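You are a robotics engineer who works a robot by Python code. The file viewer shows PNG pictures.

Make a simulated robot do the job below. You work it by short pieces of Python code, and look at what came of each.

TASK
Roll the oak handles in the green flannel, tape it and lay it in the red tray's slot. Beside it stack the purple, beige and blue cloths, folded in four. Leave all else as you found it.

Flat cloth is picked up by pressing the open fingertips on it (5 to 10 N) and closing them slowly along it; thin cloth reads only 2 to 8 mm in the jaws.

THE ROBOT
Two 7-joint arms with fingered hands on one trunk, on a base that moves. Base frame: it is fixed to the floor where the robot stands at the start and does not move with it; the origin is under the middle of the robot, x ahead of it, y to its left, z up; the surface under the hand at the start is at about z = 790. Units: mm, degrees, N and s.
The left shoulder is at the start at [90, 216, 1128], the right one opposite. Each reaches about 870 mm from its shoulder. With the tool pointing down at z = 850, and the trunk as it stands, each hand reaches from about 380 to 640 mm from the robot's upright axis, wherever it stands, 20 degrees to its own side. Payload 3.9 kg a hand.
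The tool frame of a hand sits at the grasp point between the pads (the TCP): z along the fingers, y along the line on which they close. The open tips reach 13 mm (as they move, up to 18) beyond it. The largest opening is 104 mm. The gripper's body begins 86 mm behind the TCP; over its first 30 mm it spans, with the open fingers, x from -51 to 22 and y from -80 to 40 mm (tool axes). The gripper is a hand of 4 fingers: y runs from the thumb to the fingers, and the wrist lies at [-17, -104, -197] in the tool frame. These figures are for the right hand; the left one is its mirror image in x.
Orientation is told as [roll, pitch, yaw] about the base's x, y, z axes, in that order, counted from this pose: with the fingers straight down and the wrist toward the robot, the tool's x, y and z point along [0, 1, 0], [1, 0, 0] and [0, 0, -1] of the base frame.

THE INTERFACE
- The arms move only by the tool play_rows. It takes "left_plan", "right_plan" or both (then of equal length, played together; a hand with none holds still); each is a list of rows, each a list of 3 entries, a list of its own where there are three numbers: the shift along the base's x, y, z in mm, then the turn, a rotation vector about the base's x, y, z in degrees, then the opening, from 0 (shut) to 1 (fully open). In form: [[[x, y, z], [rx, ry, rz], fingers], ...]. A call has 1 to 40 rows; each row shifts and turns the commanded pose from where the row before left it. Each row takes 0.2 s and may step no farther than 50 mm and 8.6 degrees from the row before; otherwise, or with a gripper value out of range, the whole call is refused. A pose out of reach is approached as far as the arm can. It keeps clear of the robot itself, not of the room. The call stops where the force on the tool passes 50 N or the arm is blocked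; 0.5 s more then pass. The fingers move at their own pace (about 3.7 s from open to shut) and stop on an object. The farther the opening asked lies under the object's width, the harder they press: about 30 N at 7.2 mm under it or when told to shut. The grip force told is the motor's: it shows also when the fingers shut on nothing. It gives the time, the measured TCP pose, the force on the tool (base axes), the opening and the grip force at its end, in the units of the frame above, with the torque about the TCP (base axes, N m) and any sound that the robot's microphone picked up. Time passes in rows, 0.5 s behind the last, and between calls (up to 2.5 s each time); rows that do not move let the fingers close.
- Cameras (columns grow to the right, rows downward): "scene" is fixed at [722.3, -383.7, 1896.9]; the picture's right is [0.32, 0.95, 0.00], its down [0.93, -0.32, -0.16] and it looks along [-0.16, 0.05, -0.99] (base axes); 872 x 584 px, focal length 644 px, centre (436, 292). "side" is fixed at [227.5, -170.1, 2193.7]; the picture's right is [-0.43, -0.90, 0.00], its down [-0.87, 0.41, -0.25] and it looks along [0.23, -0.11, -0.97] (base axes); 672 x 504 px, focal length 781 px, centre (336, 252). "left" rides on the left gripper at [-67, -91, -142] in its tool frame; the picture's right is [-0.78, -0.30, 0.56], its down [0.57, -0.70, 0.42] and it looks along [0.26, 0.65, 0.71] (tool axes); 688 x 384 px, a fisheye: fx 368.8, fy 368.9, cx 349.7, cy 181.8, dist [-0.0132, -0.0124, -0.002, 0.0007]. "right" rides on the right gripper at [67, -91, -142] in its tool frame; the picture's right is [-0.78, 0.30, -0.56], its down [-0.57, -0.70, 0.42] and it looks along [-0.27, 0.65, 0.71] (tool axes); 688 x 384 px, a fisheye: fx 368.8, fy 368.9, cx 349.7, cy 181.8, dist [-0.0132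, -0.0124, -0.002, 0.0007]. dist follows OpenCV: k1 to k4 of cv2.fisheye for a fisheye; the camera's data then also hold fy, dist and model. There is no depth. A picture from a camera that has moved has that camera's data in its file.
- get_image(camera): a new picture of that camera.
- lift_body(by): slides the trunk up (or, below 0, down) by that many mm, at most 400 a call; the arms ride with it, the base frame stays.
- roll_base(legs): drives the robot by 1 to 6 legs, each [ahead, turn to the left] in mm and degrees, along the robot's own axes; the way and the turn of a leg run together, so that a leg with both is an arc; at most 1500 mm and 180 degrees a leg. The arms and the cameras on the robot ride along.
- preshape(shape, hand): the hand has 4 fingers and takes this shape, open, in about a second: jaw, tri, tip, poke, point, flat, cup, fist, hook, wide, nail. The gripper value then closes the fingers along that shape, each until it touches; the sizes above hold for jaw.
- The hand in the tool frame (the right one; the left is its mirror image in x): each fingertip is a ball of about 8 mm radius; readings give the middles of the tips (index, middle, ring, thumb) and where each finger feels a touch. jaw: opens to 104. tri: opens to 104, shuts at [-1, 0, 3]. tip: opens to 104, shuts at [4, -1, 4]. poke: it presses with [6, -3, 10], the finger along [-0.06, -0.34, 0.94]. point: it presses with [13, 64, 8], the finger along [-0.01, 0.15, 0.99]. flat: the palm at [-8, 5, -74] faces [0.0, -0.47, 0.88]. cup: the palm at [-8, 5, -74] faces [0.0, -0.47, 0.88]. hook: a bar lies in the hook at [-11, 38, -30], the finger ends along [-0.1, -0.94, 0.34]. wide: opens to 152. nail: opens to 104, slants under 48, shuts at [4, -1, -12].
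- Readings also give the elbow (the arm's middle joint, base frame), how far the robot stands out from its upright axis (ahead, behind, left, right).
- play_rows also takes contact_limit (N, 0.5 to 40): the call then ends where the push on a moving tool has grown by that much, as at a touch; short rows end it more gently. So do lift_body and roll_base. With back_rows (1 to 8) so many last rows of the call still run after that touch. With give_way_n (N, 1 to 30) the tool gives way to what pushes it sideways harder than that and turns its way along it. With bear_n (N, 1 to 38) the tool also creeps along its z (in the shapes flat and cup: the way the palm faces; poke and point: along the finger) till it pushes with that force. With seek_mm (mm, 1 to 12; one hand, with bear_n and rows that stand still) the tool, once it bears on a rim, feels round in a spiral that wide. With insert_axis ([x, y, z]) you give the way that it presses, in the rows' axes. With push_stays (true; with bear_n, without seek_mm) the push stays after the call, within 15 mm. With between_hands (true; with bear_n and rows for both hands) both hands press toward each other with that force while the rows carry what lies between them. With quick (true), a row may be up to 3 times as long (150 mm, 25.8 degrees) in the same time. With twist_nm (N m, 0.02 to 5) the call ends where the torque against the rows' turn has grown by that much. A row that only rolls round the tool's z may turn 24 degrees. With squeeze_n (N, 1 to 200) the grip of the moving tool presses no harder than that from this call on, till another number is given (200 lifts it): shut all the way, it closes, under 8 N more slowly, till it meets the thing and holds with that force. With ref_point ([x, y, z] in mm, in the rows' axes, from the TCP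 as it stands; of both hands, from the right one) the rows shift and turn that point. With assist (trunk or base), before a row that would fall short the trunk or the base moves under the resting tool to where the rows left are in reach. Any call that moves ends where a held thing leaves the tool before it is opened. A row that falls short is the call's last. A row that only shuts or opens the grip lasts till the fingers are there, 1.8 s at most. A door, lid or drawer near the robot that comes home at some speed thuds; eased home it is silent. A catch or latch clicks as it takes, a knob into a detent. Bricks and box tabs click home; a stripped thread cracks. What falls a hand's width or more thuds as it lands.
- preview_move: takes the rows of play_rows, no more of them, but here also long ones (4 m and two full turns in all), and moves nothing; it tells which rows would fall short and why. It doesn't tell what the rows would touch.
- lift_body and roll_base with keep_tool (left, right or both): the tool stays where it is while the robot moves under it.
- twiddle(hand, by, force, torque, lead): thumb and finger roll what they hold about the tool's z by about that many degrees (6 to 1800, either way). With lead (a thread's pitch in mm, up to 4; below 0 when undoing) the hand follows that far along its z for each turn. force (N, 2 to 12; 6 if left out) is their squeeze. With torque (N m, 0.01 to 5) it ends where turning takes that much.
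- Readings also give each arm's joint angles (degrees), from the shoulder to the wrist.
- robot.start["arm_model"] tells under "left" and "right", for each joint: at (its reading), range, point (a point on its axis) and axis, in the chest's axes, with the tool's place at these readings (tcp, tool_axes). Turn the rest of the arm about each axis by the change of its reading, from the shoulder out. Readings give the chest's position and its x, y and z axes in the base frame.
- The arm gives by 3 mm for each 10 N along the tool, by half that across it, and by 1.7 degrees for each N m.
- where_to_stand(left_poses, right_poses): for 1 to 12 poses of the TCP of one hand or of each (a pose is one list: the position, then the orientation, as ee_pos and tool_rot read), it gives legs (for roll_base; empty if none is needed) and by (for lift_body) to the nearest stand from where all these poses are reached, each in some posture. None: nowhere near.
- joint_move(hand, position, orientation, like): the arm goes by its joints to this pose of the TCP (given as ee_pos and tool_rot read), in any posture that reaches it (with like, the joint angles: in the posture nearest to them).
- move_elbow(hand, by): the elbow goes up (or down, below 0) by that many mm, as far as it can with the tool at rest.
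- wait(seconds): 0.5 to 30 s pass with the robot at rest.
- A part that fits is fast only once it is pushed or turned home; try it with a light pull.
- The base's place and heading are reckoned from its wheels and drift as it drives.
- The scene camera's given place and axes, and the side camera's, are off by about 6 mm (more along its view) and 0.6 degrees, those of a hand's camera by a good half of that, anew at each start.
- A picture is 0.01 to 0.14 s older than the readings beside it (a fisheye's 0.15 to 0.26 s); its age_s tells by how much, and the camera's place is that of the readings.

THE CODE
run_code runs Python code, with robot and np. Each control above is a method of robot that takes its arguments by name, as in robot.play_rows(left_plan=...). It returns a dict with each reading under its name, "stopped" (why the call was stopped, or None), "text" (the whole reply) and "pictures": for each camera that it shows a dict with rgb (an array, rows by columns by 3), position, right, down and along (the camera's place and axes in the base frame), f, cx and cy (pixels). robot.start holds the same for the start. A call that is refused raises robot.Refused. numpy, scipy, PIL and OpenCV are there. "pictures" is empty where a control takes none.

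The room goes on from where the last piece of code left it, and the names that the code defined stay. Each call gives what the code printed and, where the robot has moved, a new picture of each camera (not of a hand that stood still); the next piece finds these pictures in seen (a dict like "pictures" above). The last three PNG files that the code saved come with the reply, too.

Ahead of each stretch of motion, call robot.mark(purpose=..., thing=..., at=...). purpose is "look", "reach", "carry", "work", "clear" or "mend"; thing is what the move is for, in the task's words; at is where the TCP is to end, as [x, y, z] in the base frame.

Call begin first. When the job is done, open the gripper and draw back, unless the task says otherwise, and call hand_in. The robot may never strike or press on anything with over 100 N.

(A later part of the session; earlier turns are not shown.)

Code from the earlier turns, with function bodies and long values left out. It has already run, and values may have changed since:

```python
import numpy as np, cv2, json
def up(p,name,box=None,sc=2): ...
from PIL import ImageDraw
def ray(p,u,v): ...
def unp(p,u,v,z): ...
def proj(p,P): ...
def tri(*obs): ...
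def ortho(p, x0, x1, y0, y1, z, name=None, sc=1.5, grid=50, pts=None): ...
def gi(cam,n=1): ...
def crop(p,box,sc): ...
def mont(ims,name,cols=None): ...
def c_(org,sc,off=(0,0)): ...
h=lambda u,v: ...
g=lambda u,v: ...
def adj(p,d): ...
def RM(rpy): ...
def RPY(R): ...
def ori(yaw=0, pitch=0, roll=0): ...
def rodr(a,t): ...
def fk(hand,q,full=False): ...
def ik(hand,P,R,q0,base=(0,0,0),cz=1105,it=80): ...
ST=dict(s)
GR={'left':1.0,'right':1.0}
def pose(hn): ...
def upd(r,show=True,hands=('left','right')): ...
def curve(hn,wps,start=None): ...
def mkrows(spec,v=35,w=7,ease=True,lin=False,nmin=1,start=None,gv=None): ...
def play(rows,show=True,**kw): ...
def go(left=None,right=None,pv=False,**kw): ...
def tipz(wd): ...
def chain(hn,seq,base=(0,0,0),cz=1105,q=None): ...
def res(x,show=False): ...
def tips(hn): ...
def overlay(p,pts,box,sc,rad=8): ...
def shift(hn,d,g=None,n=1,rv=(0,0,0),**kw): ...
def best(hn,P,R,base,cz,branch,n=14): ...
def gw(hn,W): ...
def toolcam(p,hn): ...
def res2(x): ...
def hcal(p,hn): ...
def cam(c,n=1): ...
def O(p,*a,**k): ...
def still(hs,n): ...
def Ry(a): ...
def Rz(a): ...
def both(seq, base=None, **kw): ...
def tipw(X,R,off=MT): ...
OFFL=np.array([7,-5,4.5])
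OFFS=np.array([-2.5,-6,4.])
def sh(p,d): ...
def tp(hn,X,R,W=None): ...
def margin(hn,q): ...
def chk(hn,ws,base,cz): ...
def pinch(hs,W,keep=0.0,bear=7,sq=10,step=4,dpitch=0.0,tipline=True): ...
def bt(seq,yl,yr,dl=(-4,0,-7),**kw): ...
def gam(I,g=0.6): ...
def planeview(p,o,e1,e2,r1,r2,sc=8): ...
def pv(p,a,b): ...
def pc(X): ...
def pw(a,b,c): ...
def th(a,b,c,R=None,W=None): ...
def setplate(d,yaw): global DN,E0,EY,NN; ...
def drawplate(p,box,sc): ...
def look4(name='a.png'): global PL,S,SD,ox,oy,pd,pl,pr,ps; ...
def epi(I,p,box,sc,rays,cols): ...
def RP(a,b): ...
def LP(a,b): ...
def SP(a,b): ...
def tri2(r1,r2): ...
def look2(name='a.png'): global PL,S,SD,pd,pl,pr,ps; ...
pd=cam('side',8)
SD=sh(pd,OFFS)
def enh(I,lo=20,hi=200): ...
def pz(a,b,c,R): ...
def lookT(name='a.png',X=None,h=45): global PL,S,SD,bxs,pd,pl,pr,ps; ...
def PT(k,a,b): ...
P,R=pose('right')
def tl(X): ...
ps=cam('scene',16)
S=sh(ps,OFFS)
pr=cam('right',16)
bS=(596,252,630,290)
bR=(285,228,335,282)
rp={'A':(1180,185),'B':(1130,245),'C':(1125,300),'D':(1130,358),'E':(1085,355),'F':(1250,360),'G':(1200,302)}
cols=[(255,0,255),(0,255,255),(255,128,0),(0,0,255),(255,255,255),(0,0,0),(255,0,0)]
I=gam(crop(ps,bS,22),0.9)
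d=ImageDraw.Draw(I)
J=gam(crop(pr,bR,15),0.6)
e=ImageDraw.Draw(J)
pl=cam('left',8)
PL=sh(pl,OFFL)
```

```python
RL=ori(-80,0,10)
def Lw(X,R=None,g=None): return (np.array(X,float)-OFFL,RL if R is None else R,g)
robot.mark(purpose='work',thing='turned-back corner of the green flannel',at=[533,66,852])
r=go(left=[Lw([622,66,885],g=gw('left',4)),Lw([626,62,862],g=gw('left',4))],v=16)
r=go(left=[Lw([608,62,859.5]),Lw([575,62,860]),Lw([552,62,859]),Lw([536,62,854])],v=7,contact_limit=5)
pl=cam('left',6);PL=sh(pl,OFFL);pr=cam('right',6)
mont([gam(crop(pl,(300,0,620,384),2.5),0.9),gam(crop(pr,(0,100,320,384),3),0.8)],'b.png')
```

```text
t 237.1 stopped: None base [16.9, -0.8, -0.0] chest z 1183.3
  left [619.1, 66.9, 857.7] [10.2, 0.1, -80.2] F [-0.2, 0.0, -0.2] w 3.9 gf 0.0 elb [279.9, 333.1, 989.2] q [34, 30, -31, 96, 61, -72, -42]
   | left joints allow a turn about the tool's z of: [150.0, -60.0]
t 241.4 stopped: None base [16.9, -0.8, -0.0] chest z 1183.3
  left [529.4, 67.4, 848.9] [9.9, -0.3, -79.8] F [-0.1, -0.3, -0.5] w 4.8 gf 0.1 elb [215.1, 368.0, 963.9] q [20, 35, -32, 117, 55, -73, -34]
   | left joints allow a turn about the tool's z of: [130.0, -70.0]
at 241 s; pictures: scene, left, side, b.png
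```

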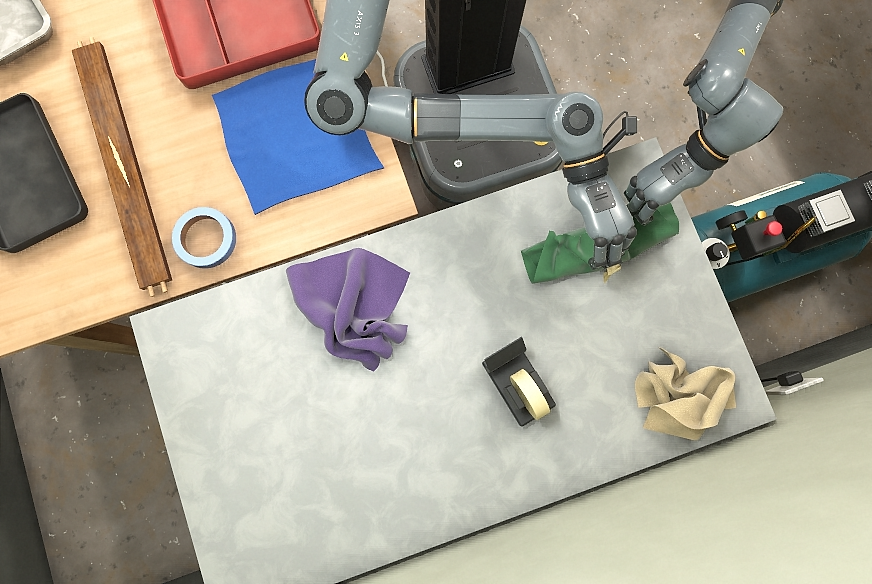

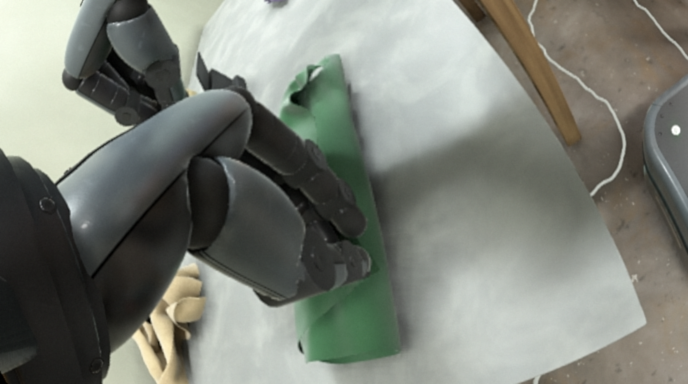

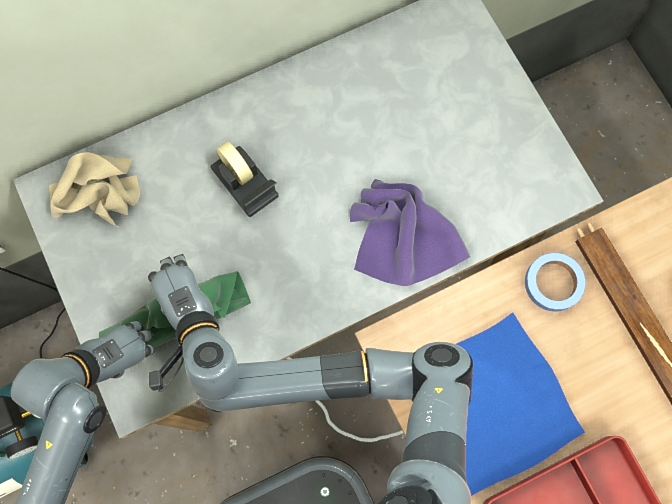

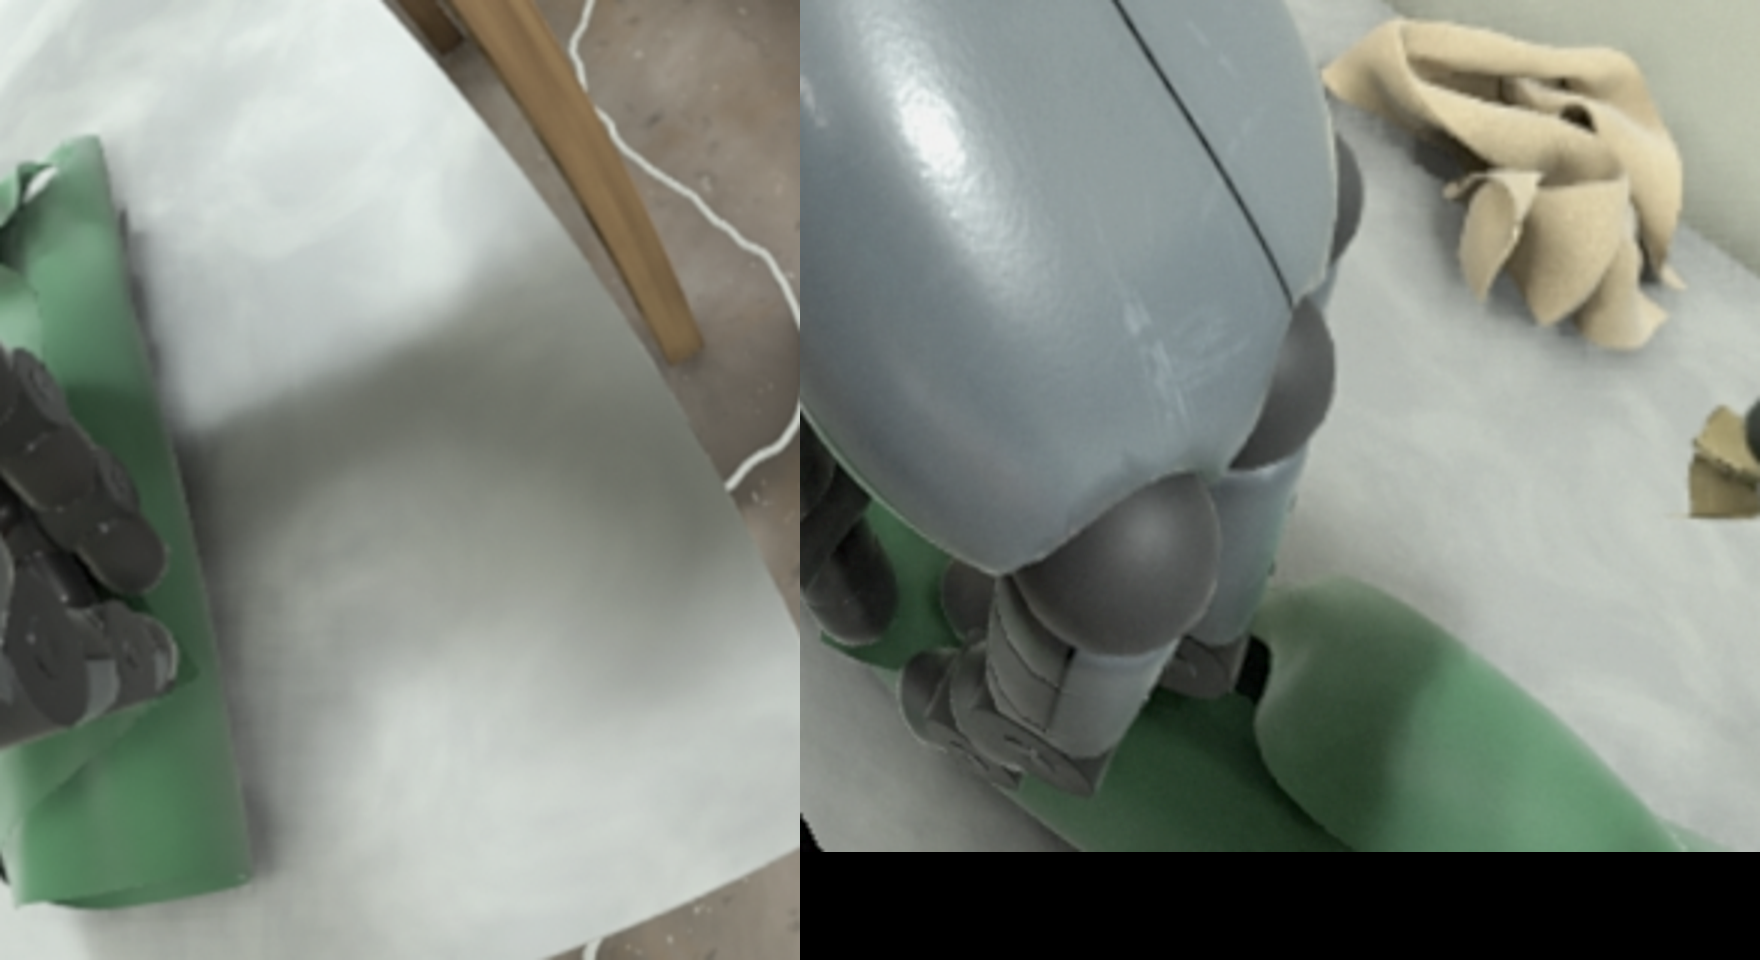

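```python
RLp=ori(-80,-20,0)
robot.mark(purpose='reach',thing='green flannel: finger to press the tape on',at=[600,45,905])
r=go(left=[Lw([540,70,880]),Lw([610,45,905],R=RLp)],v=18)
r=robot.preshape(shape='poke',hand='left');upd(r,True,['left']);GR['left']=1.0
print(ST['left_fingertips'])
for yaw in(0,10,20):
    go(right=[(np.array([543,-33,885.]),ori(yaw,-58,0),0.0),(np.array([525,-36,855.]),ori(yaw,-50,0),0.0)],pv=True)
print([j['range'] for j in robot.start['arm_model']['right']['joints']] if 'joints' in robot.start['arm_model']['right'] else robot.start['arm_model']['right'].keys())
lookT()
```

```text
t 243.6 stopped: None base [16.9, -0.8, -0.0] chest z 1183.3
  left [602.8, 49.3, 901.0] [0.0, -19.9, -80.1] F [-0.1, 0.0, 0.0] w 4.8 gf 0.1 elb [267.1, 335.0, 979.0] q [31, 28, -19, 96, 81, -73, -47]
   | left joints allow a turn about the tool's z of: [140.0, -110.0]
t 245.2 stopped: None base [16.9, -0.8, -0.0] chest z 1183.3
  left [602.9, 49.5, 901.1] [0.0, -19.8, -80.1] F [-0.1, 0.4, -0.3] w 0.0 gf 0.1 elb [267.1, 335.0, 979.0] q [31, 28, -19, 96, 81, -73, -47]
[[-5.8, -7.7, 1.1], [10.6, -3.6, -40.5], [29.4, -6.6, -48.4], [-18.3, 3.4, -33.8]]
7 rows: every row is in reach
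right fingertips at the last pose, as now bent (base frame): [[529.0, -29.0, 855.0], [528.0, -47.0, 853.0], [524.0, -65.0, 855.0], [524.0, -37.0, 850.0]]
7 rows: every row is in reach
right fingertips at the last pose, as now bent (base frame): [[528.0, -29.0, 855.0], [529.0, -47.0, 853.0], [530.0, -65.0, 855.0], [524.0, -38.0, 850.0]]
8 rows: every row is in reach
right fingertips at the last pose, as now bent (base frame): [[527.0, -28.0, 855.0], [531.0, -46.0, 853.0], [534.0, -64.0, 855.0], [524.0, -38.0, 850.0]]
dict_keys(['at', 'range', 'point', 'axis', 'slides', 'tcp', 'tool_axes'])
at 245 s; pictures: scene, left, side, a.png
```

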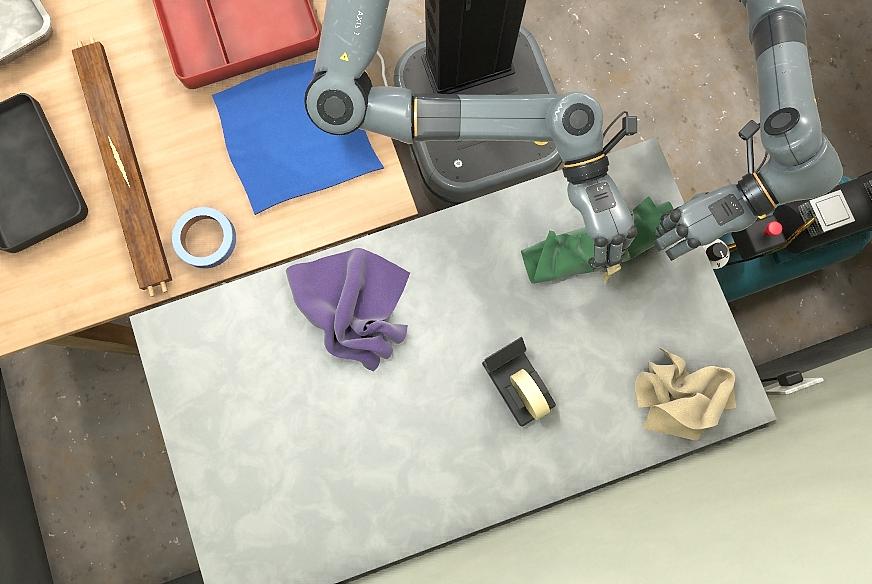

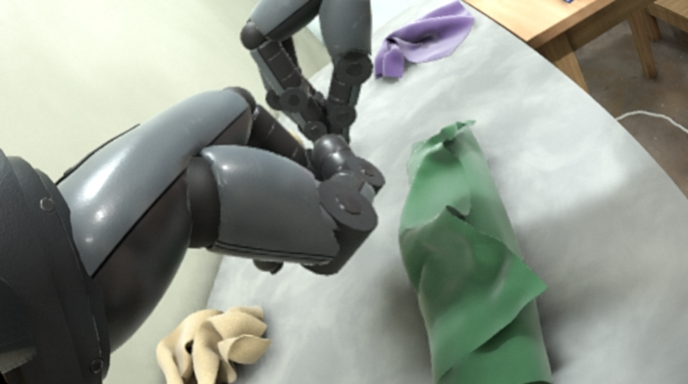

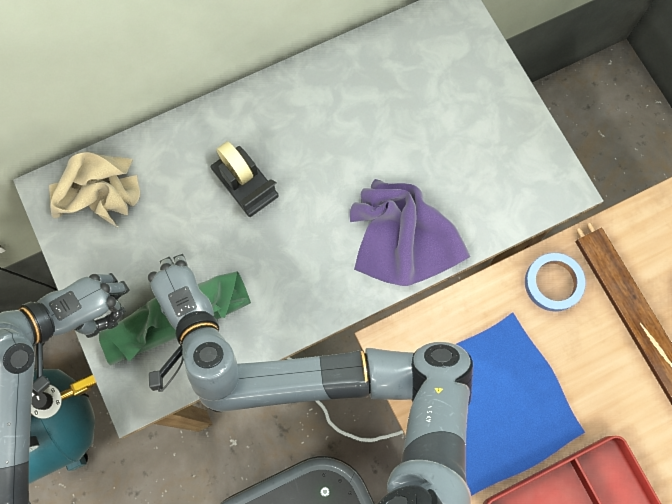

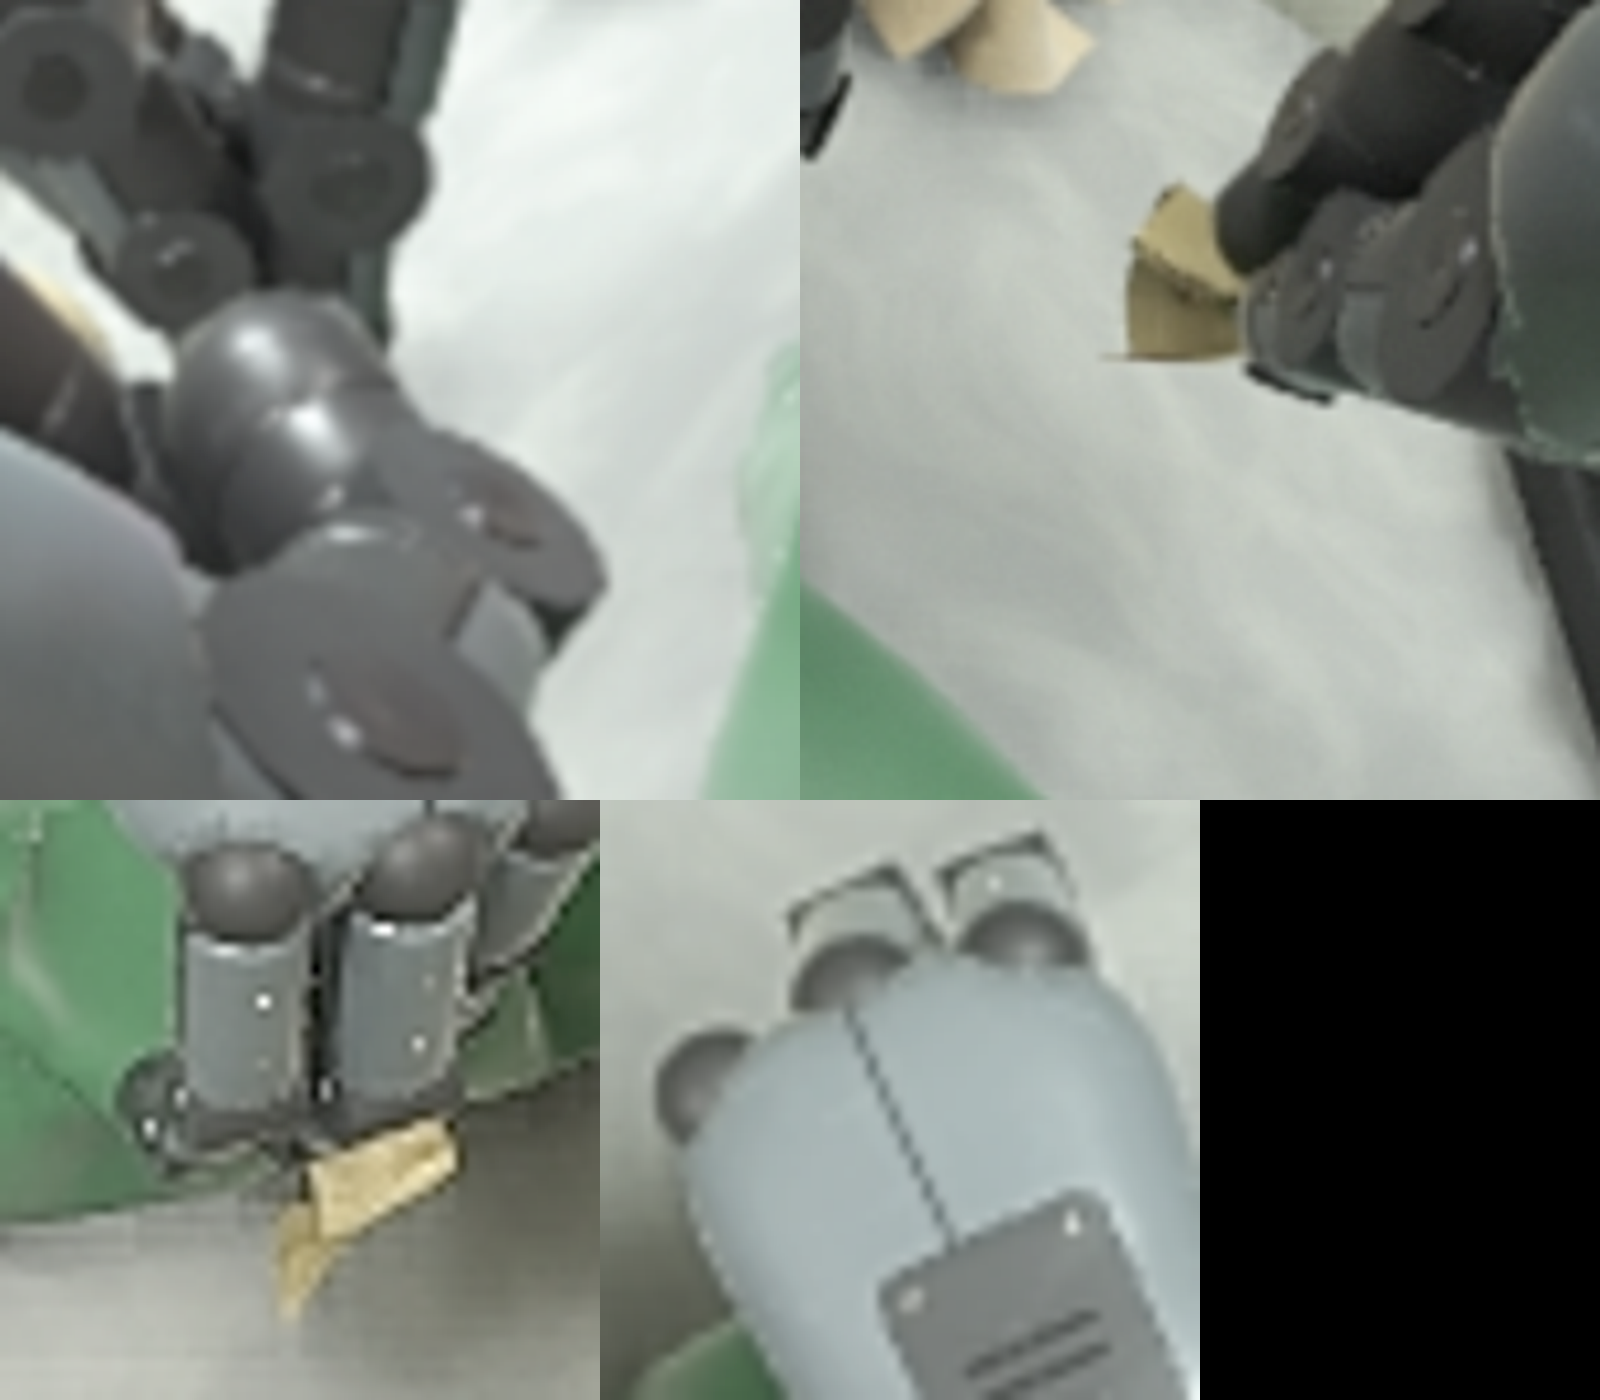

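```python
robot.mark(purpose='carry',thing='tape strip onto the seam of the green flannel',at=[543,-33,886])
r=go(right=[(np.array([543,-33,888.]),ori(6,-56,0),0.0)],v=16,w=5,contact_limit=6)
lookT(h=55)
```

```text
t 248.8 stopped: None base [16.9, -0.8, -0.0] chest z 1183.7
  right [542.3, -33.4, 887.5] [0.1, -56.0, 6.2] F [0.0, 0.6, -1.2] w 0.0 gf 14.8 elb [204.9, -388.9, 973.9] q [22, 42, -72, 107, -67, -66, 110]
   | right joints allow a turn about the tool's z of: [100.0, -150.0]
at 249 s; pictures: scene, right, side, a.png
```

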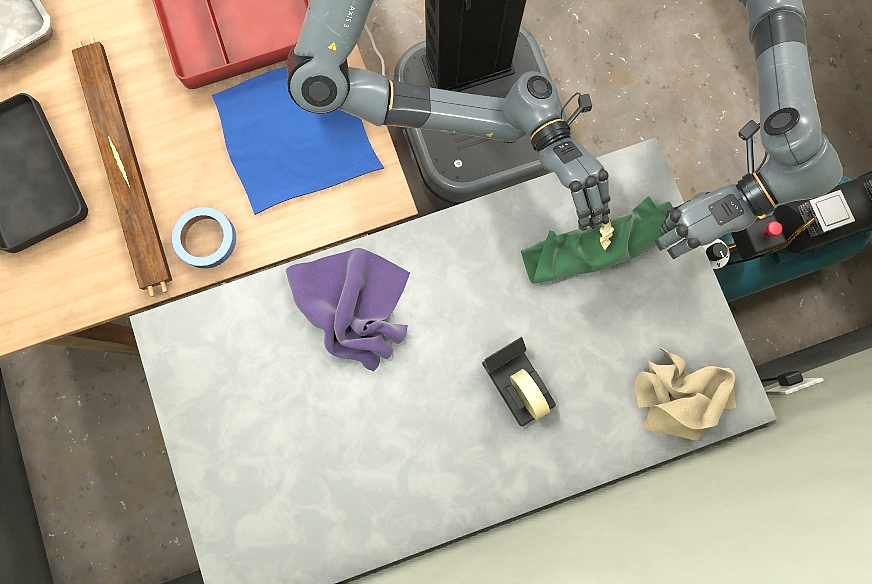

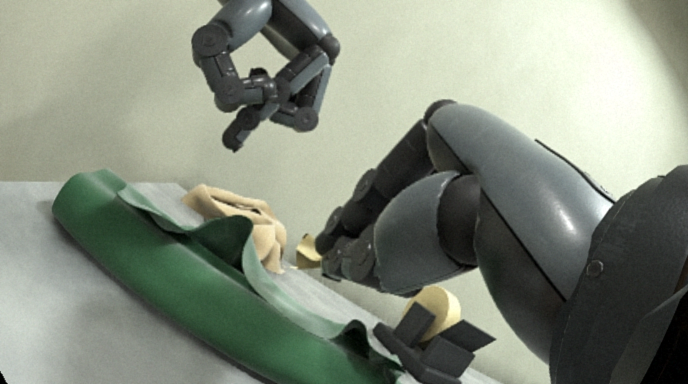

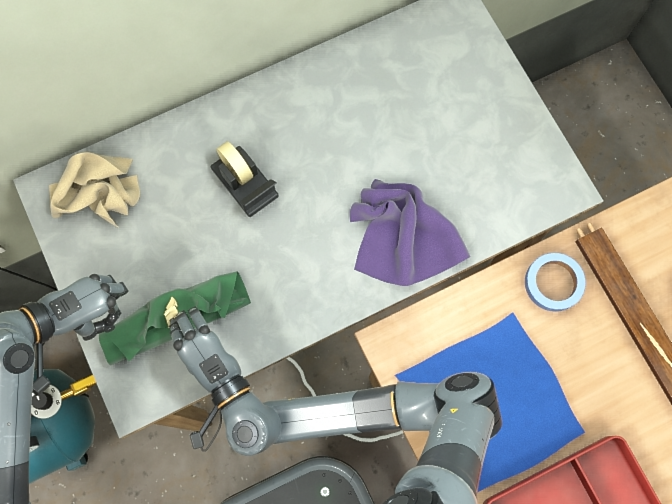

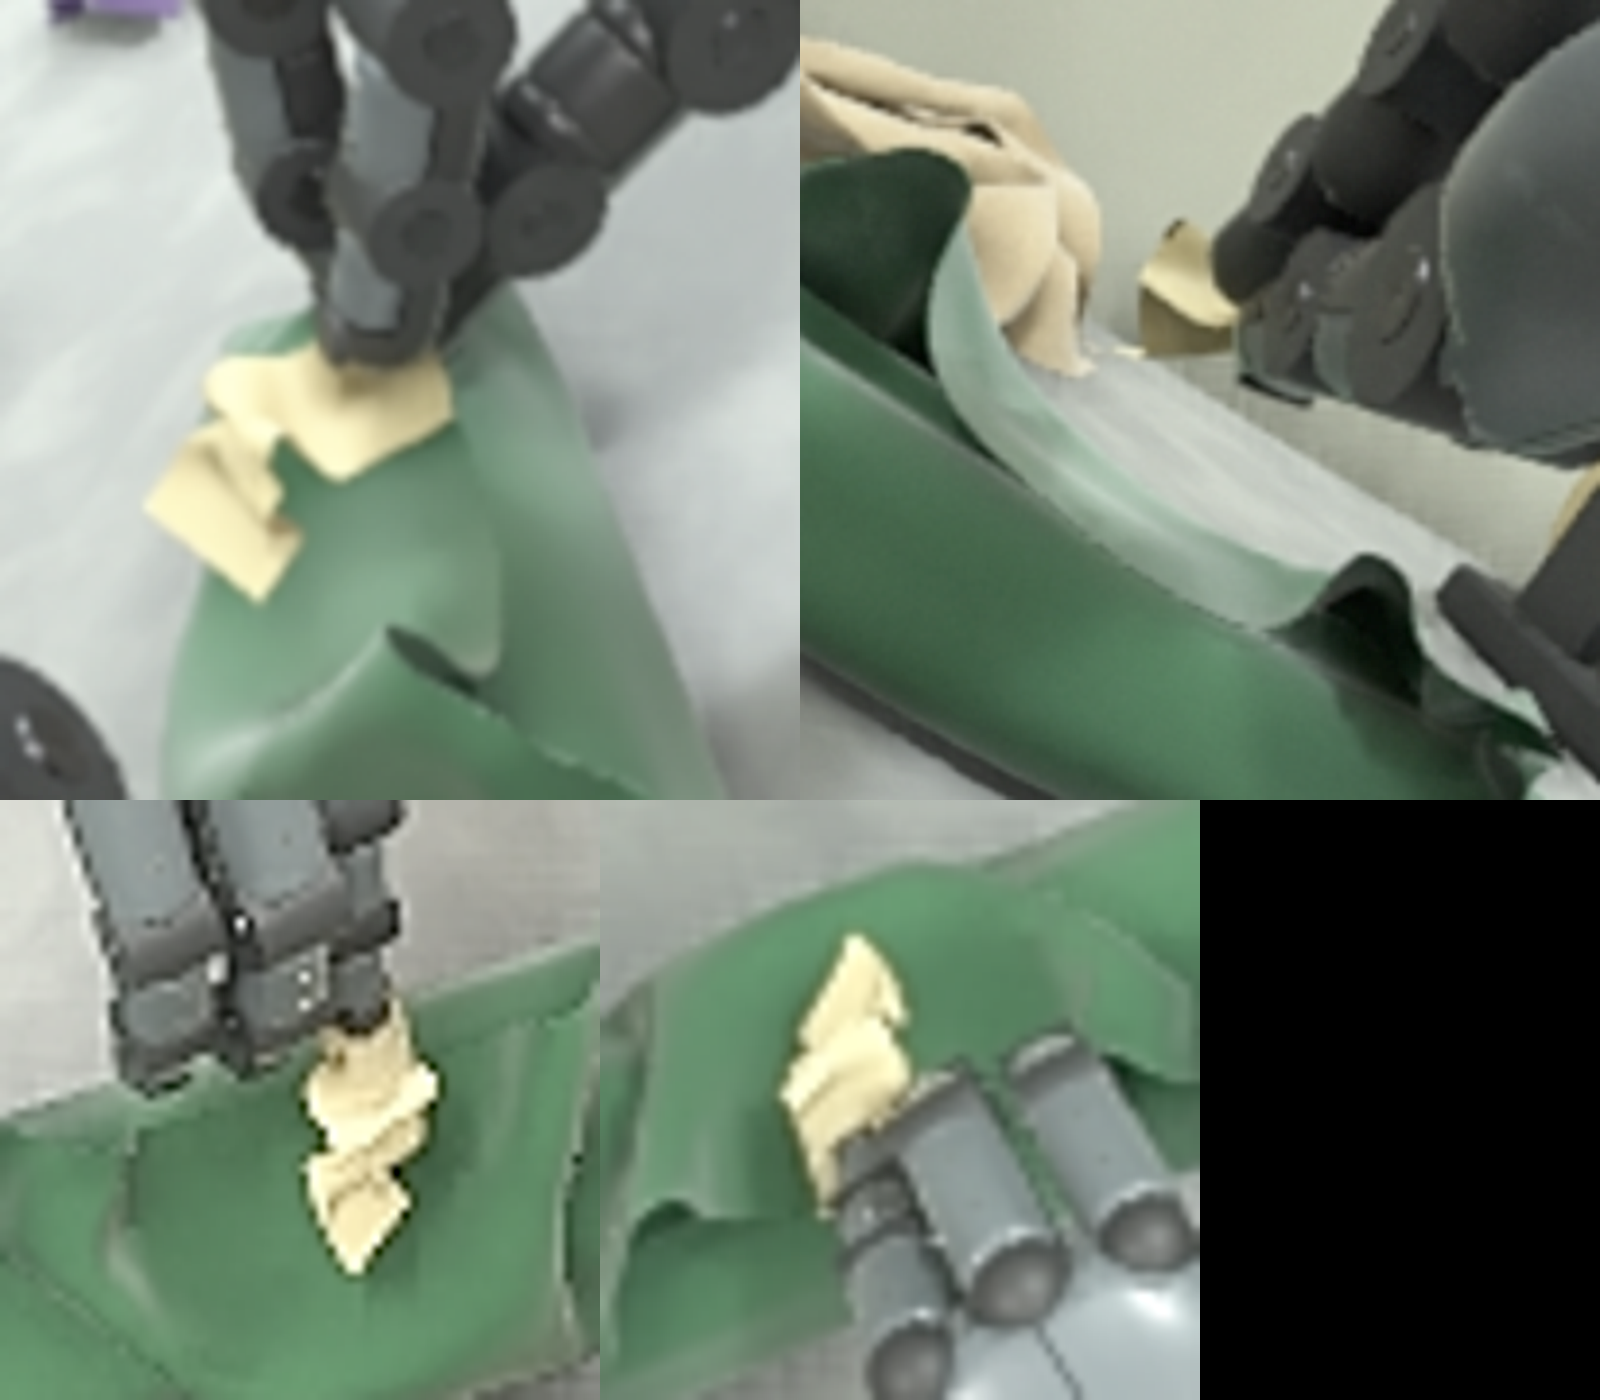

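```python
for nm,obs in [('far right',[PT('l',147,510),PT('s',355,1275),PT('d',855,935)]),('far left',[PT('l',260,600),PT('s',410,1205),PT('r',1110,350)]),('far left lr',[PT('l',260,600),PT('r',1110,350)]),
  ('fold1 left',[PT('l',340,480),PT('s',437,1085),PT('r',1180,220)]),('fold1 left lr',[PT('l',340,480),PT('r',1180,220)]),('end left',[PT('l',452,415),PT('s',400,1005)]),('fold2 left',[PT('l',302,535),PT('r',1145,357)]),('fold1 right',[PT('l',205,385),PT('s',335,1150)])]:
    print(nm,*tri(*obs))
# seam: match right-view seam points to the left-view seam curve
seamL=np.array([(495,665),(500,620),(498,560),(485,500),(465,450),(455,425)],float)
sl=np.array([seamL[i]+(seamL[i+1]-seamL[i])*t for i in range(len(seamL)-1) for t in np.linspace(0,1,12)])
for ab in [(985,450),(1030,495),(1090,540),(1150,580),(1210,610),(1260,628)]:
    best=min((tri(PT('r',*ab),PT('l',*q)) for q in sl),key=lambda t:t[1][0]);print(ab,*best)
```

```text
far right [592.8 -35.4 869. ] [4.6, 2.6, 2.2]
far left [583.3 -18.7 859.9] [4.2, 3.2, 2.6]
far left lr [587.8 -20.7 858.1] [2.1, 2.1]
fold1 left [564.3 -12.6 879.8] [6.0, 0.7, 5.8]
fold1 left lr [565.1 -12.8 879.5] [5.9, 5.9]
end left [547.8 -11.2 873.8] [1.3, 1.3]
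fold2 left [578.1 -24.3 861.6] [2.0, 2.0]
fold1 right [573.8 -34.3 883.1] [4.6, 4.6]
(985, 450) [558.4 -10.6 842.5] [0.1, 0.1]
(1030, 495) [557.6 -19.1 840.6] [0.1, 0.1]
(1090, 540) [556.9 -29.5 839.6] [0.2, 0.2]
(1150, 580) [556.6 -39.8 839.1] [0.1, 0.1]
(1210, 610) [556.8 -49.8 839.6] [0.0, 0.0]
(1260, 628) [557.1 -57.  839.9] [1.1, 1.1]
at 249 s; pictures: none, as the robot has not moved
```

```python
I=gam(crop(pr,(200,80,290,170),9),0.6);d=ImageDraw.Draw(I)
for t in tips('left'):
    q=proj(pr,t+OFFL);d.ellipse([(q[0]-200)*9-5,(q[1]-80)*9-5,(q[0]-200)*9+5,(q[1]-80)*9+5],outline=(255,0,0))
p_,b_,sc_=bxs['l'];J=gam(crop(p_,b_,sc_),0.6);d=ImageDraw.Draw(J)
for t in tips('right'):
    q=proj(PL,t);x,y=(q[0]-b_[0])*sc_,(q[1]-b_[1])*sc_;d.ellipse([x-5,y-5,x+5,y+5],outline=(255,0,0))
mont([I,J],'a.png')
from scipy.optimize import least_squares
pairs=[((260,600),(1110,350),(410,1205)),((340,480),(1180,220),(437,1085)),((302,535),(1145,357),None)]
def res(dv):
    p2=sh(pl,OFFL+dv);out=[]
    for a,b,c in pairs:
        _,u,v=PT('l',*a);obs=[(p2,u,v),PT('r',*b)]+([PT('s',*c)] if c else [])
        rs=[ray(*o) for o in obs];A=sum(np.eye(3)-np.outer(d_,d_) for o,d_ in rs);bb=sum((np.eye(3)-np.outer(d_,d_))@o for o,d_ in rs);X=np.linalg.solve(A,bb)
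        for o,d_ in rs: out+=list((np.eye(3)-np.outer(d_,d_))@(X-o))
    return np.array(out+list(dv*0.1))
s_=least_squares(res,np.zeros(3));print(s_.x,np.abs(s_.fun).max())
```

```text
[-3.27649314 -6.66292805  3.00558105] 2.1379168110355793
at 249 s; pictures: a.png
```

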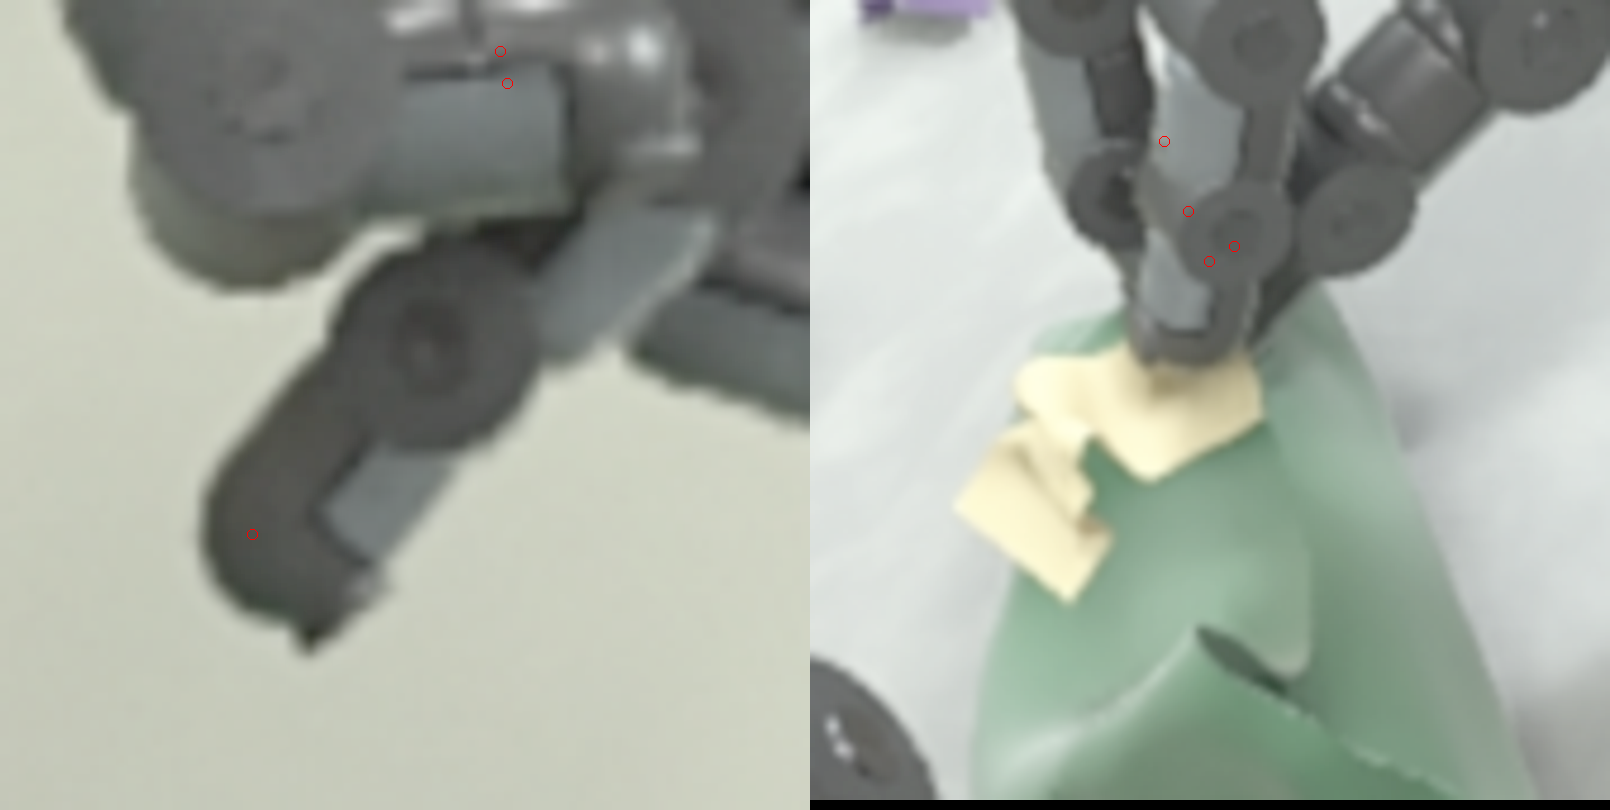

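```python
DV=s_.x.copy();bxs['l']=(sh(pl,OFFL+DV),)+bxs['l'][1:]
for nm,obs in [('far right',[PT('l',147,510),PT('s',355,1275)]),('far left',[PT('l',260,600),PT('s',410,1205),PT('r',1110,350)]),
  ('fold1 left',[PT('l',340,480),PT('s',437,1085),PT('r',1180,220)]),('end left',[PT('l',452,415),PT('s',400,1005)]),('fold2 left',[PT('l',302,535),PT('r',1145,357)]),('fold2 right',[PT('l',200,435),PT('s',310,1160)]),('fold1 right',[PT('l',205,385),PT('s',335,1150)])]:
    print(nm,*tri(*obs))
for ab in [(985,450),(1030,495),(1090,540),(1150,580),(1210,610),(1260,628)]:
    best=min((tri(PT('r',*ab),PT('l',*q)) for q in sl),key=lambda t:t[1][0]);print(ab,*best)
# top silhouette height from the right camera at x=575
for ab in [(1060,410),(1140,490),(1230,550)]:
    o,v=ray(*PT('r',*ab));print([np.round(o+v*(x-o[0])/v[0],1).tolist() for x in (575,590)])
```

```text
far right [591.7 -37.3 874.8] [0.8, 0.8]
far left [581.3 -20.3 862.4] [1.8, 1.4, 1.8]
fold1 left [562.5 -14.1 882.2] [2.7, 1.5, 2.8]
end left [546.3 -13.6 879.3] [1.1, 1.1]
fold2 left [573.7 -25.4 864.8] [1.2, 1.2]
fold2 right [574.3 -38.3 881.4] [5.1, 5.1]
fold1 right [572.  -36.7 888.1] [2.0, 2.0]
(985, 450) [558.8 -10.7 842.5] [0.0, 0.0]
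(1030, 495) [557.2 -19.1 840.7] [0.1, 0.1]
(1090, 540) [555.1 -29.2 840.3] [0.1, 0.1]
(1150, 580) [554.2 -39.2 839.9] [0.0, 0.0]
(1210, 610) [553.7 -48.7 840.4] [0.2, 0.2]
(1260, 628) [553.6 -56.4 841.7] [0.0, 0.0]
[[575.0, -18.7, 849.8], [590.0, -21.0, 846.7]]
[[575.0, -35.7, 845.7], [590.0, -39.2, 842.3]]
[[575.0, -52.8, 844.7], [590.0, -57.5, 841.2]]
at 249 s; pictures: none, as the robot has not moved
```

```python
TIPL=np.array(ST['left_fingertips'][0]);OL2=OFFL+np.array([0,-2.5,0])
def Lt(X,R=None): 
    R=RLp if R is None else R
    return (np.array(X,float)-OL2-R@TIPL,R,1.0)
RR=ori(6,-56,0)
robot.mark(purpose='work',thing='tape: press its end on the flannel flap',at=np.round(Lt([585,-35,853])[0]).tolist())
r=go(left=[Lt([598,-20,900]),Lt([587,-35,882])],right=[(np.array([543,-36,876.]),RR,0.0),(np.array([543,-37,868.]),RR,0.0)],v=14,contact_limit=5)
lookT(X=np.array([570,-33,860.]),h=55)
print(tips('left')[0]+OL2)
```

```text
t 253.2 stopped: None base [16.9, -0.8, -0.0] chest z 1183.7
  left [587.5, -37.8, 879.2] [0.0, -19.9, -80.1] F [-0.1, 0.3, -0.1] w 0.0 gf 0.0 elb [271.9, 297.0, 965.9] q [32, 21, -28, 95, 72, -66, -41]
  right [543.2, -37.4, 868.3] [0.1, -55.9, 5.7] F [0.0, 0.7, -1.3] w 0.0 gf 14.9 elb [202.2, -386.9, 970.2] q [21, 42, -72, 103, -69, -66, 112]
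   | left joints allow a turn about the tool's z of: [150.0, -90.0]
   | right joints allow a turn about the tool's z of: [110.0, -150.0]
[587.46363702 -47.44282053 880.62300208]
at 253 s; pictures: scene, right, left, side, a.png
```

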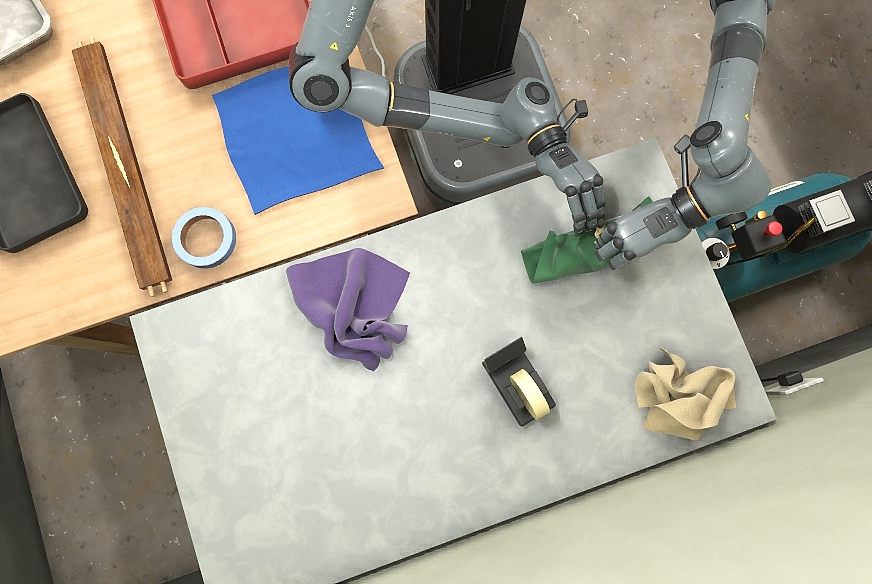

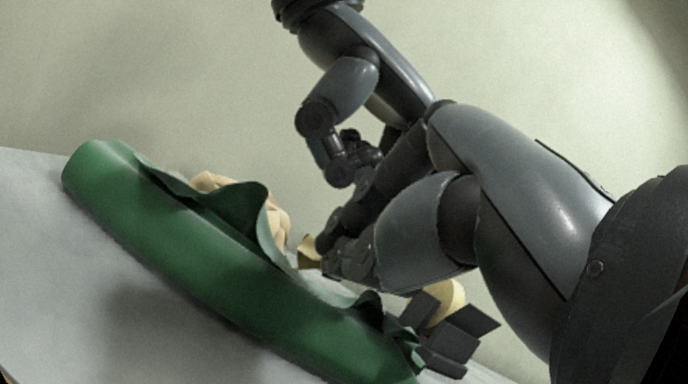

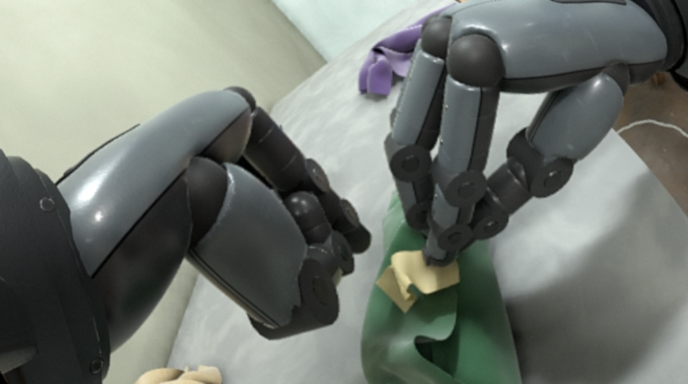

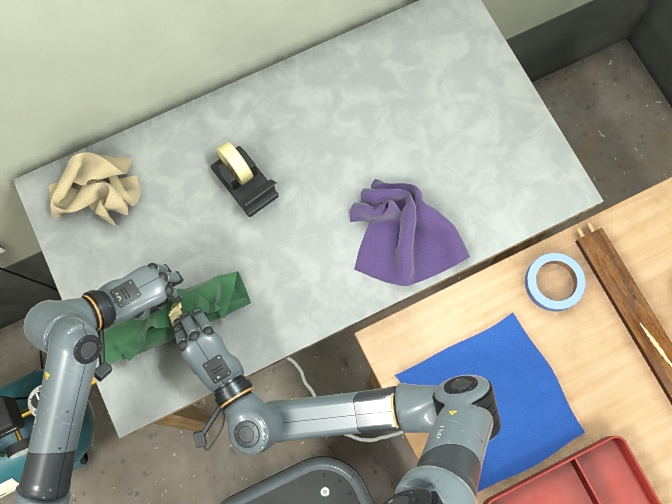

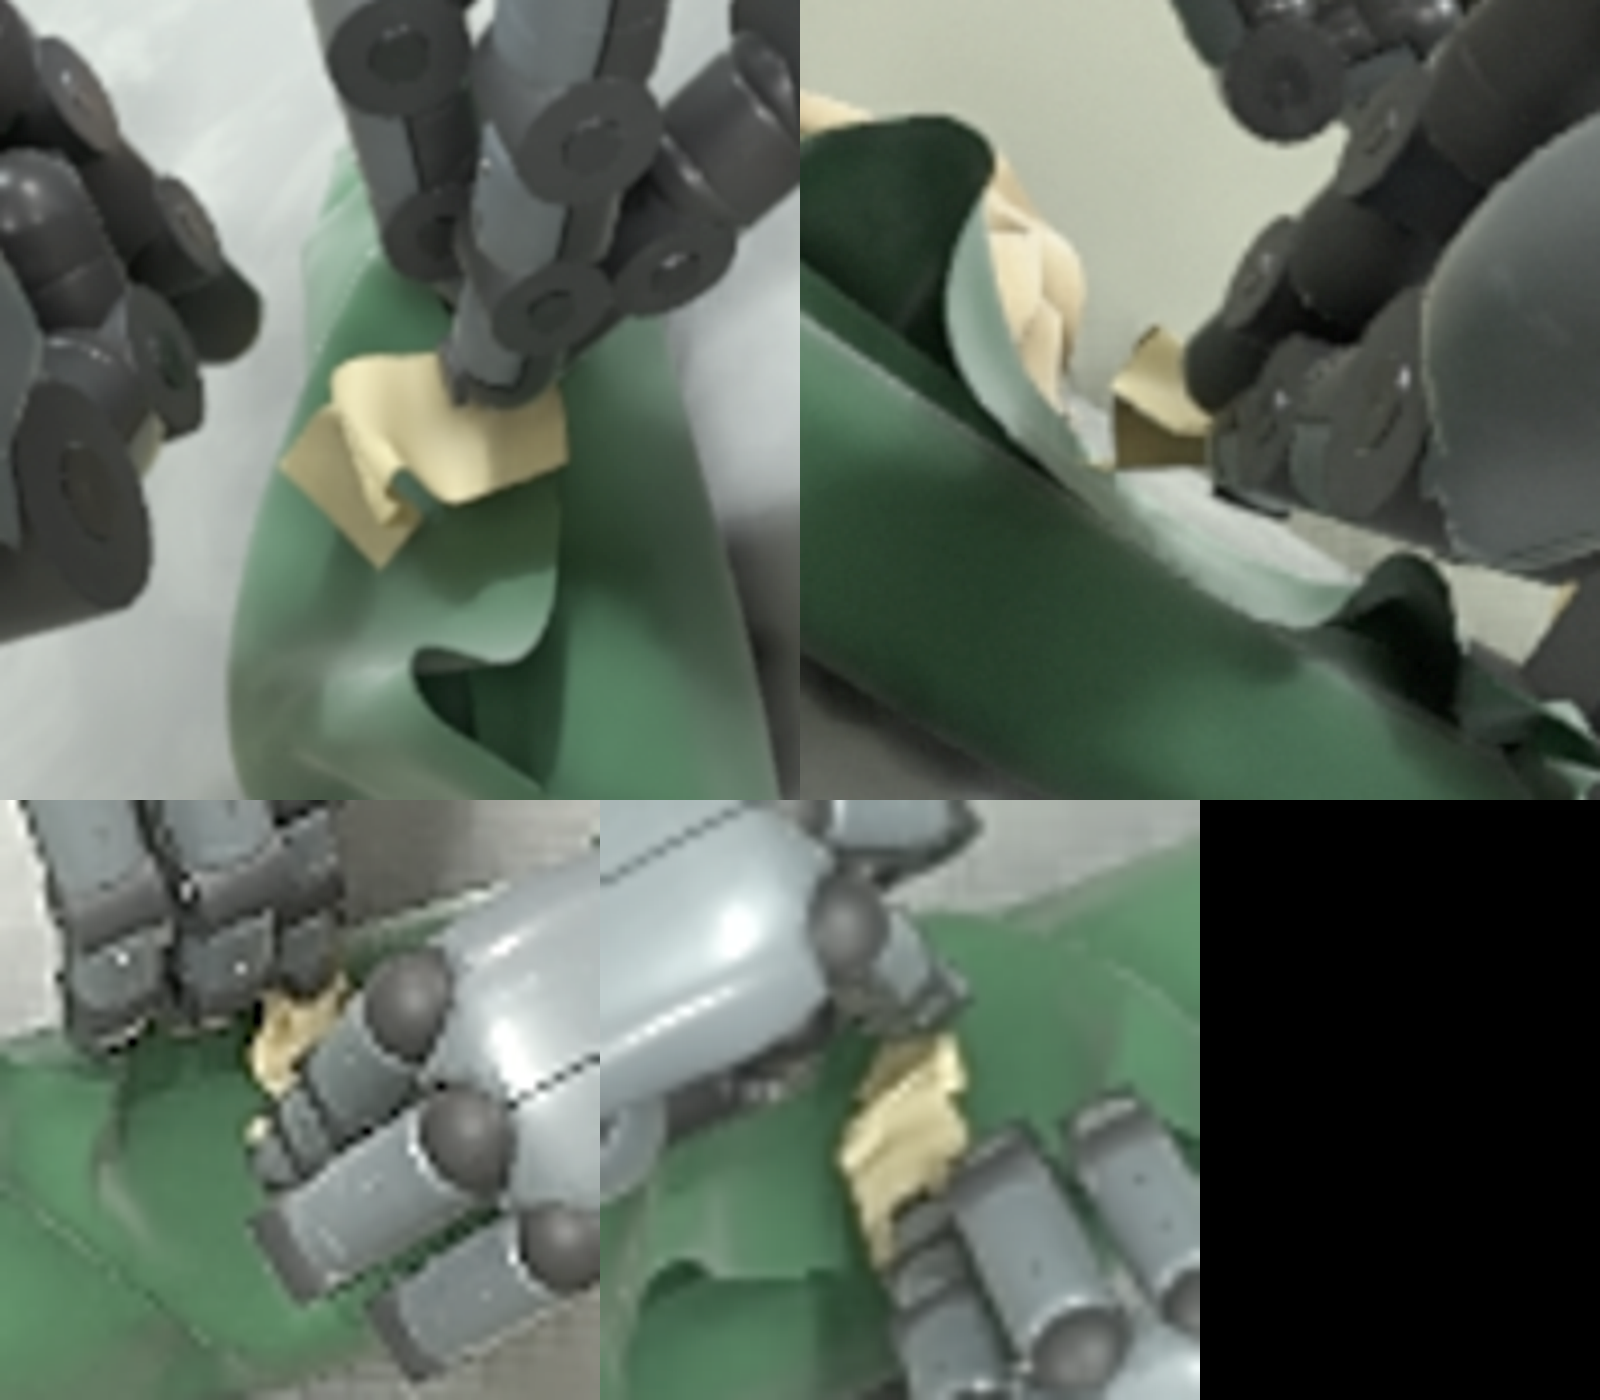

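```python
print(ST['left_fingertips'])
Pl=sh(pl,OL2)
for nm,ab,z in [('far right',(280,465),855),('far left',(382,570),844),('mid',(340,475),851),('fold2 left',(420,520),846),('seam',(555,560),841)]:
    _,u,v=PT('l',*ab);print(nm,unp(Pl,u,v,z).round(1),unp(sh(pl,OFFL+DV),u,v,z).round(1))
q=proj(pl,tips('left')[0]);p_,b_,sc_=bxs['l'];print((q[0]-b_[0])*sc_,(q[1]-b_[1])*sc_)
q=proj(Pl,tips('right')[0]);print((q[0]-b_[0])*sc_,(q[1]-b_[1])*sc_)
```

```text
[[-7.3, -0.2, 3.2], [11.1, -3.9, -43.9], [29.7, -7.2, -54.1], [-6.5, -3.9, -40.7]]
far right [594.4 -38.7 855. ] [593.3 -45.6 855. ]
far left [584.4 -21.3 844. ] [582.9 -27.6 844. ]
mid [586.4 -35.5 851. ] [585.  -42.3 851. ]
fold2 left [576.4 -25.7 846. ] [574.8 -32.1 846. ]
seam [559.  -13.7 841. ] [556.9 -19.9 841. ]
213.04217919569268 310.23456772662786
527.1284525732757 324.50507717741965
at 253 s; pictures: none, as the robot has not moved
```

```python
TIPL=np.array(ST['left_fingertips'][0])
r=go(left=[Lt([587,-37,868]),Lt([585.5,-36,856]),Lt([585,-36,845])],v=5,ease=False,contact_limit=4)
print(tips('left')[0]+OL2,ST['left_fingertips'][0])
lookT(X=np.array([570,-33,855.]),h=55)
```

```text
t 255.3 stopped: None base [16.9, -0.8, -0.0] chest z 1183.7
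  left [585.0, -26.1, 843.5] [-0.3, -20.3, -80.0] F [0.1, 0.1, 0.0] w 0.0 gf 0.1 elb [260.3, 299.1, 958.0] q [29, 21, -28, 93, 73, -64, -46]
   | left joints allow a turn about the tool's z of: [150.0, -80.0]
[584.9524067  -35.76604921 844.96525791] [-7.3, -0.2, 3.2]
at 255 s; pictures: scene, left, side, a.png
```

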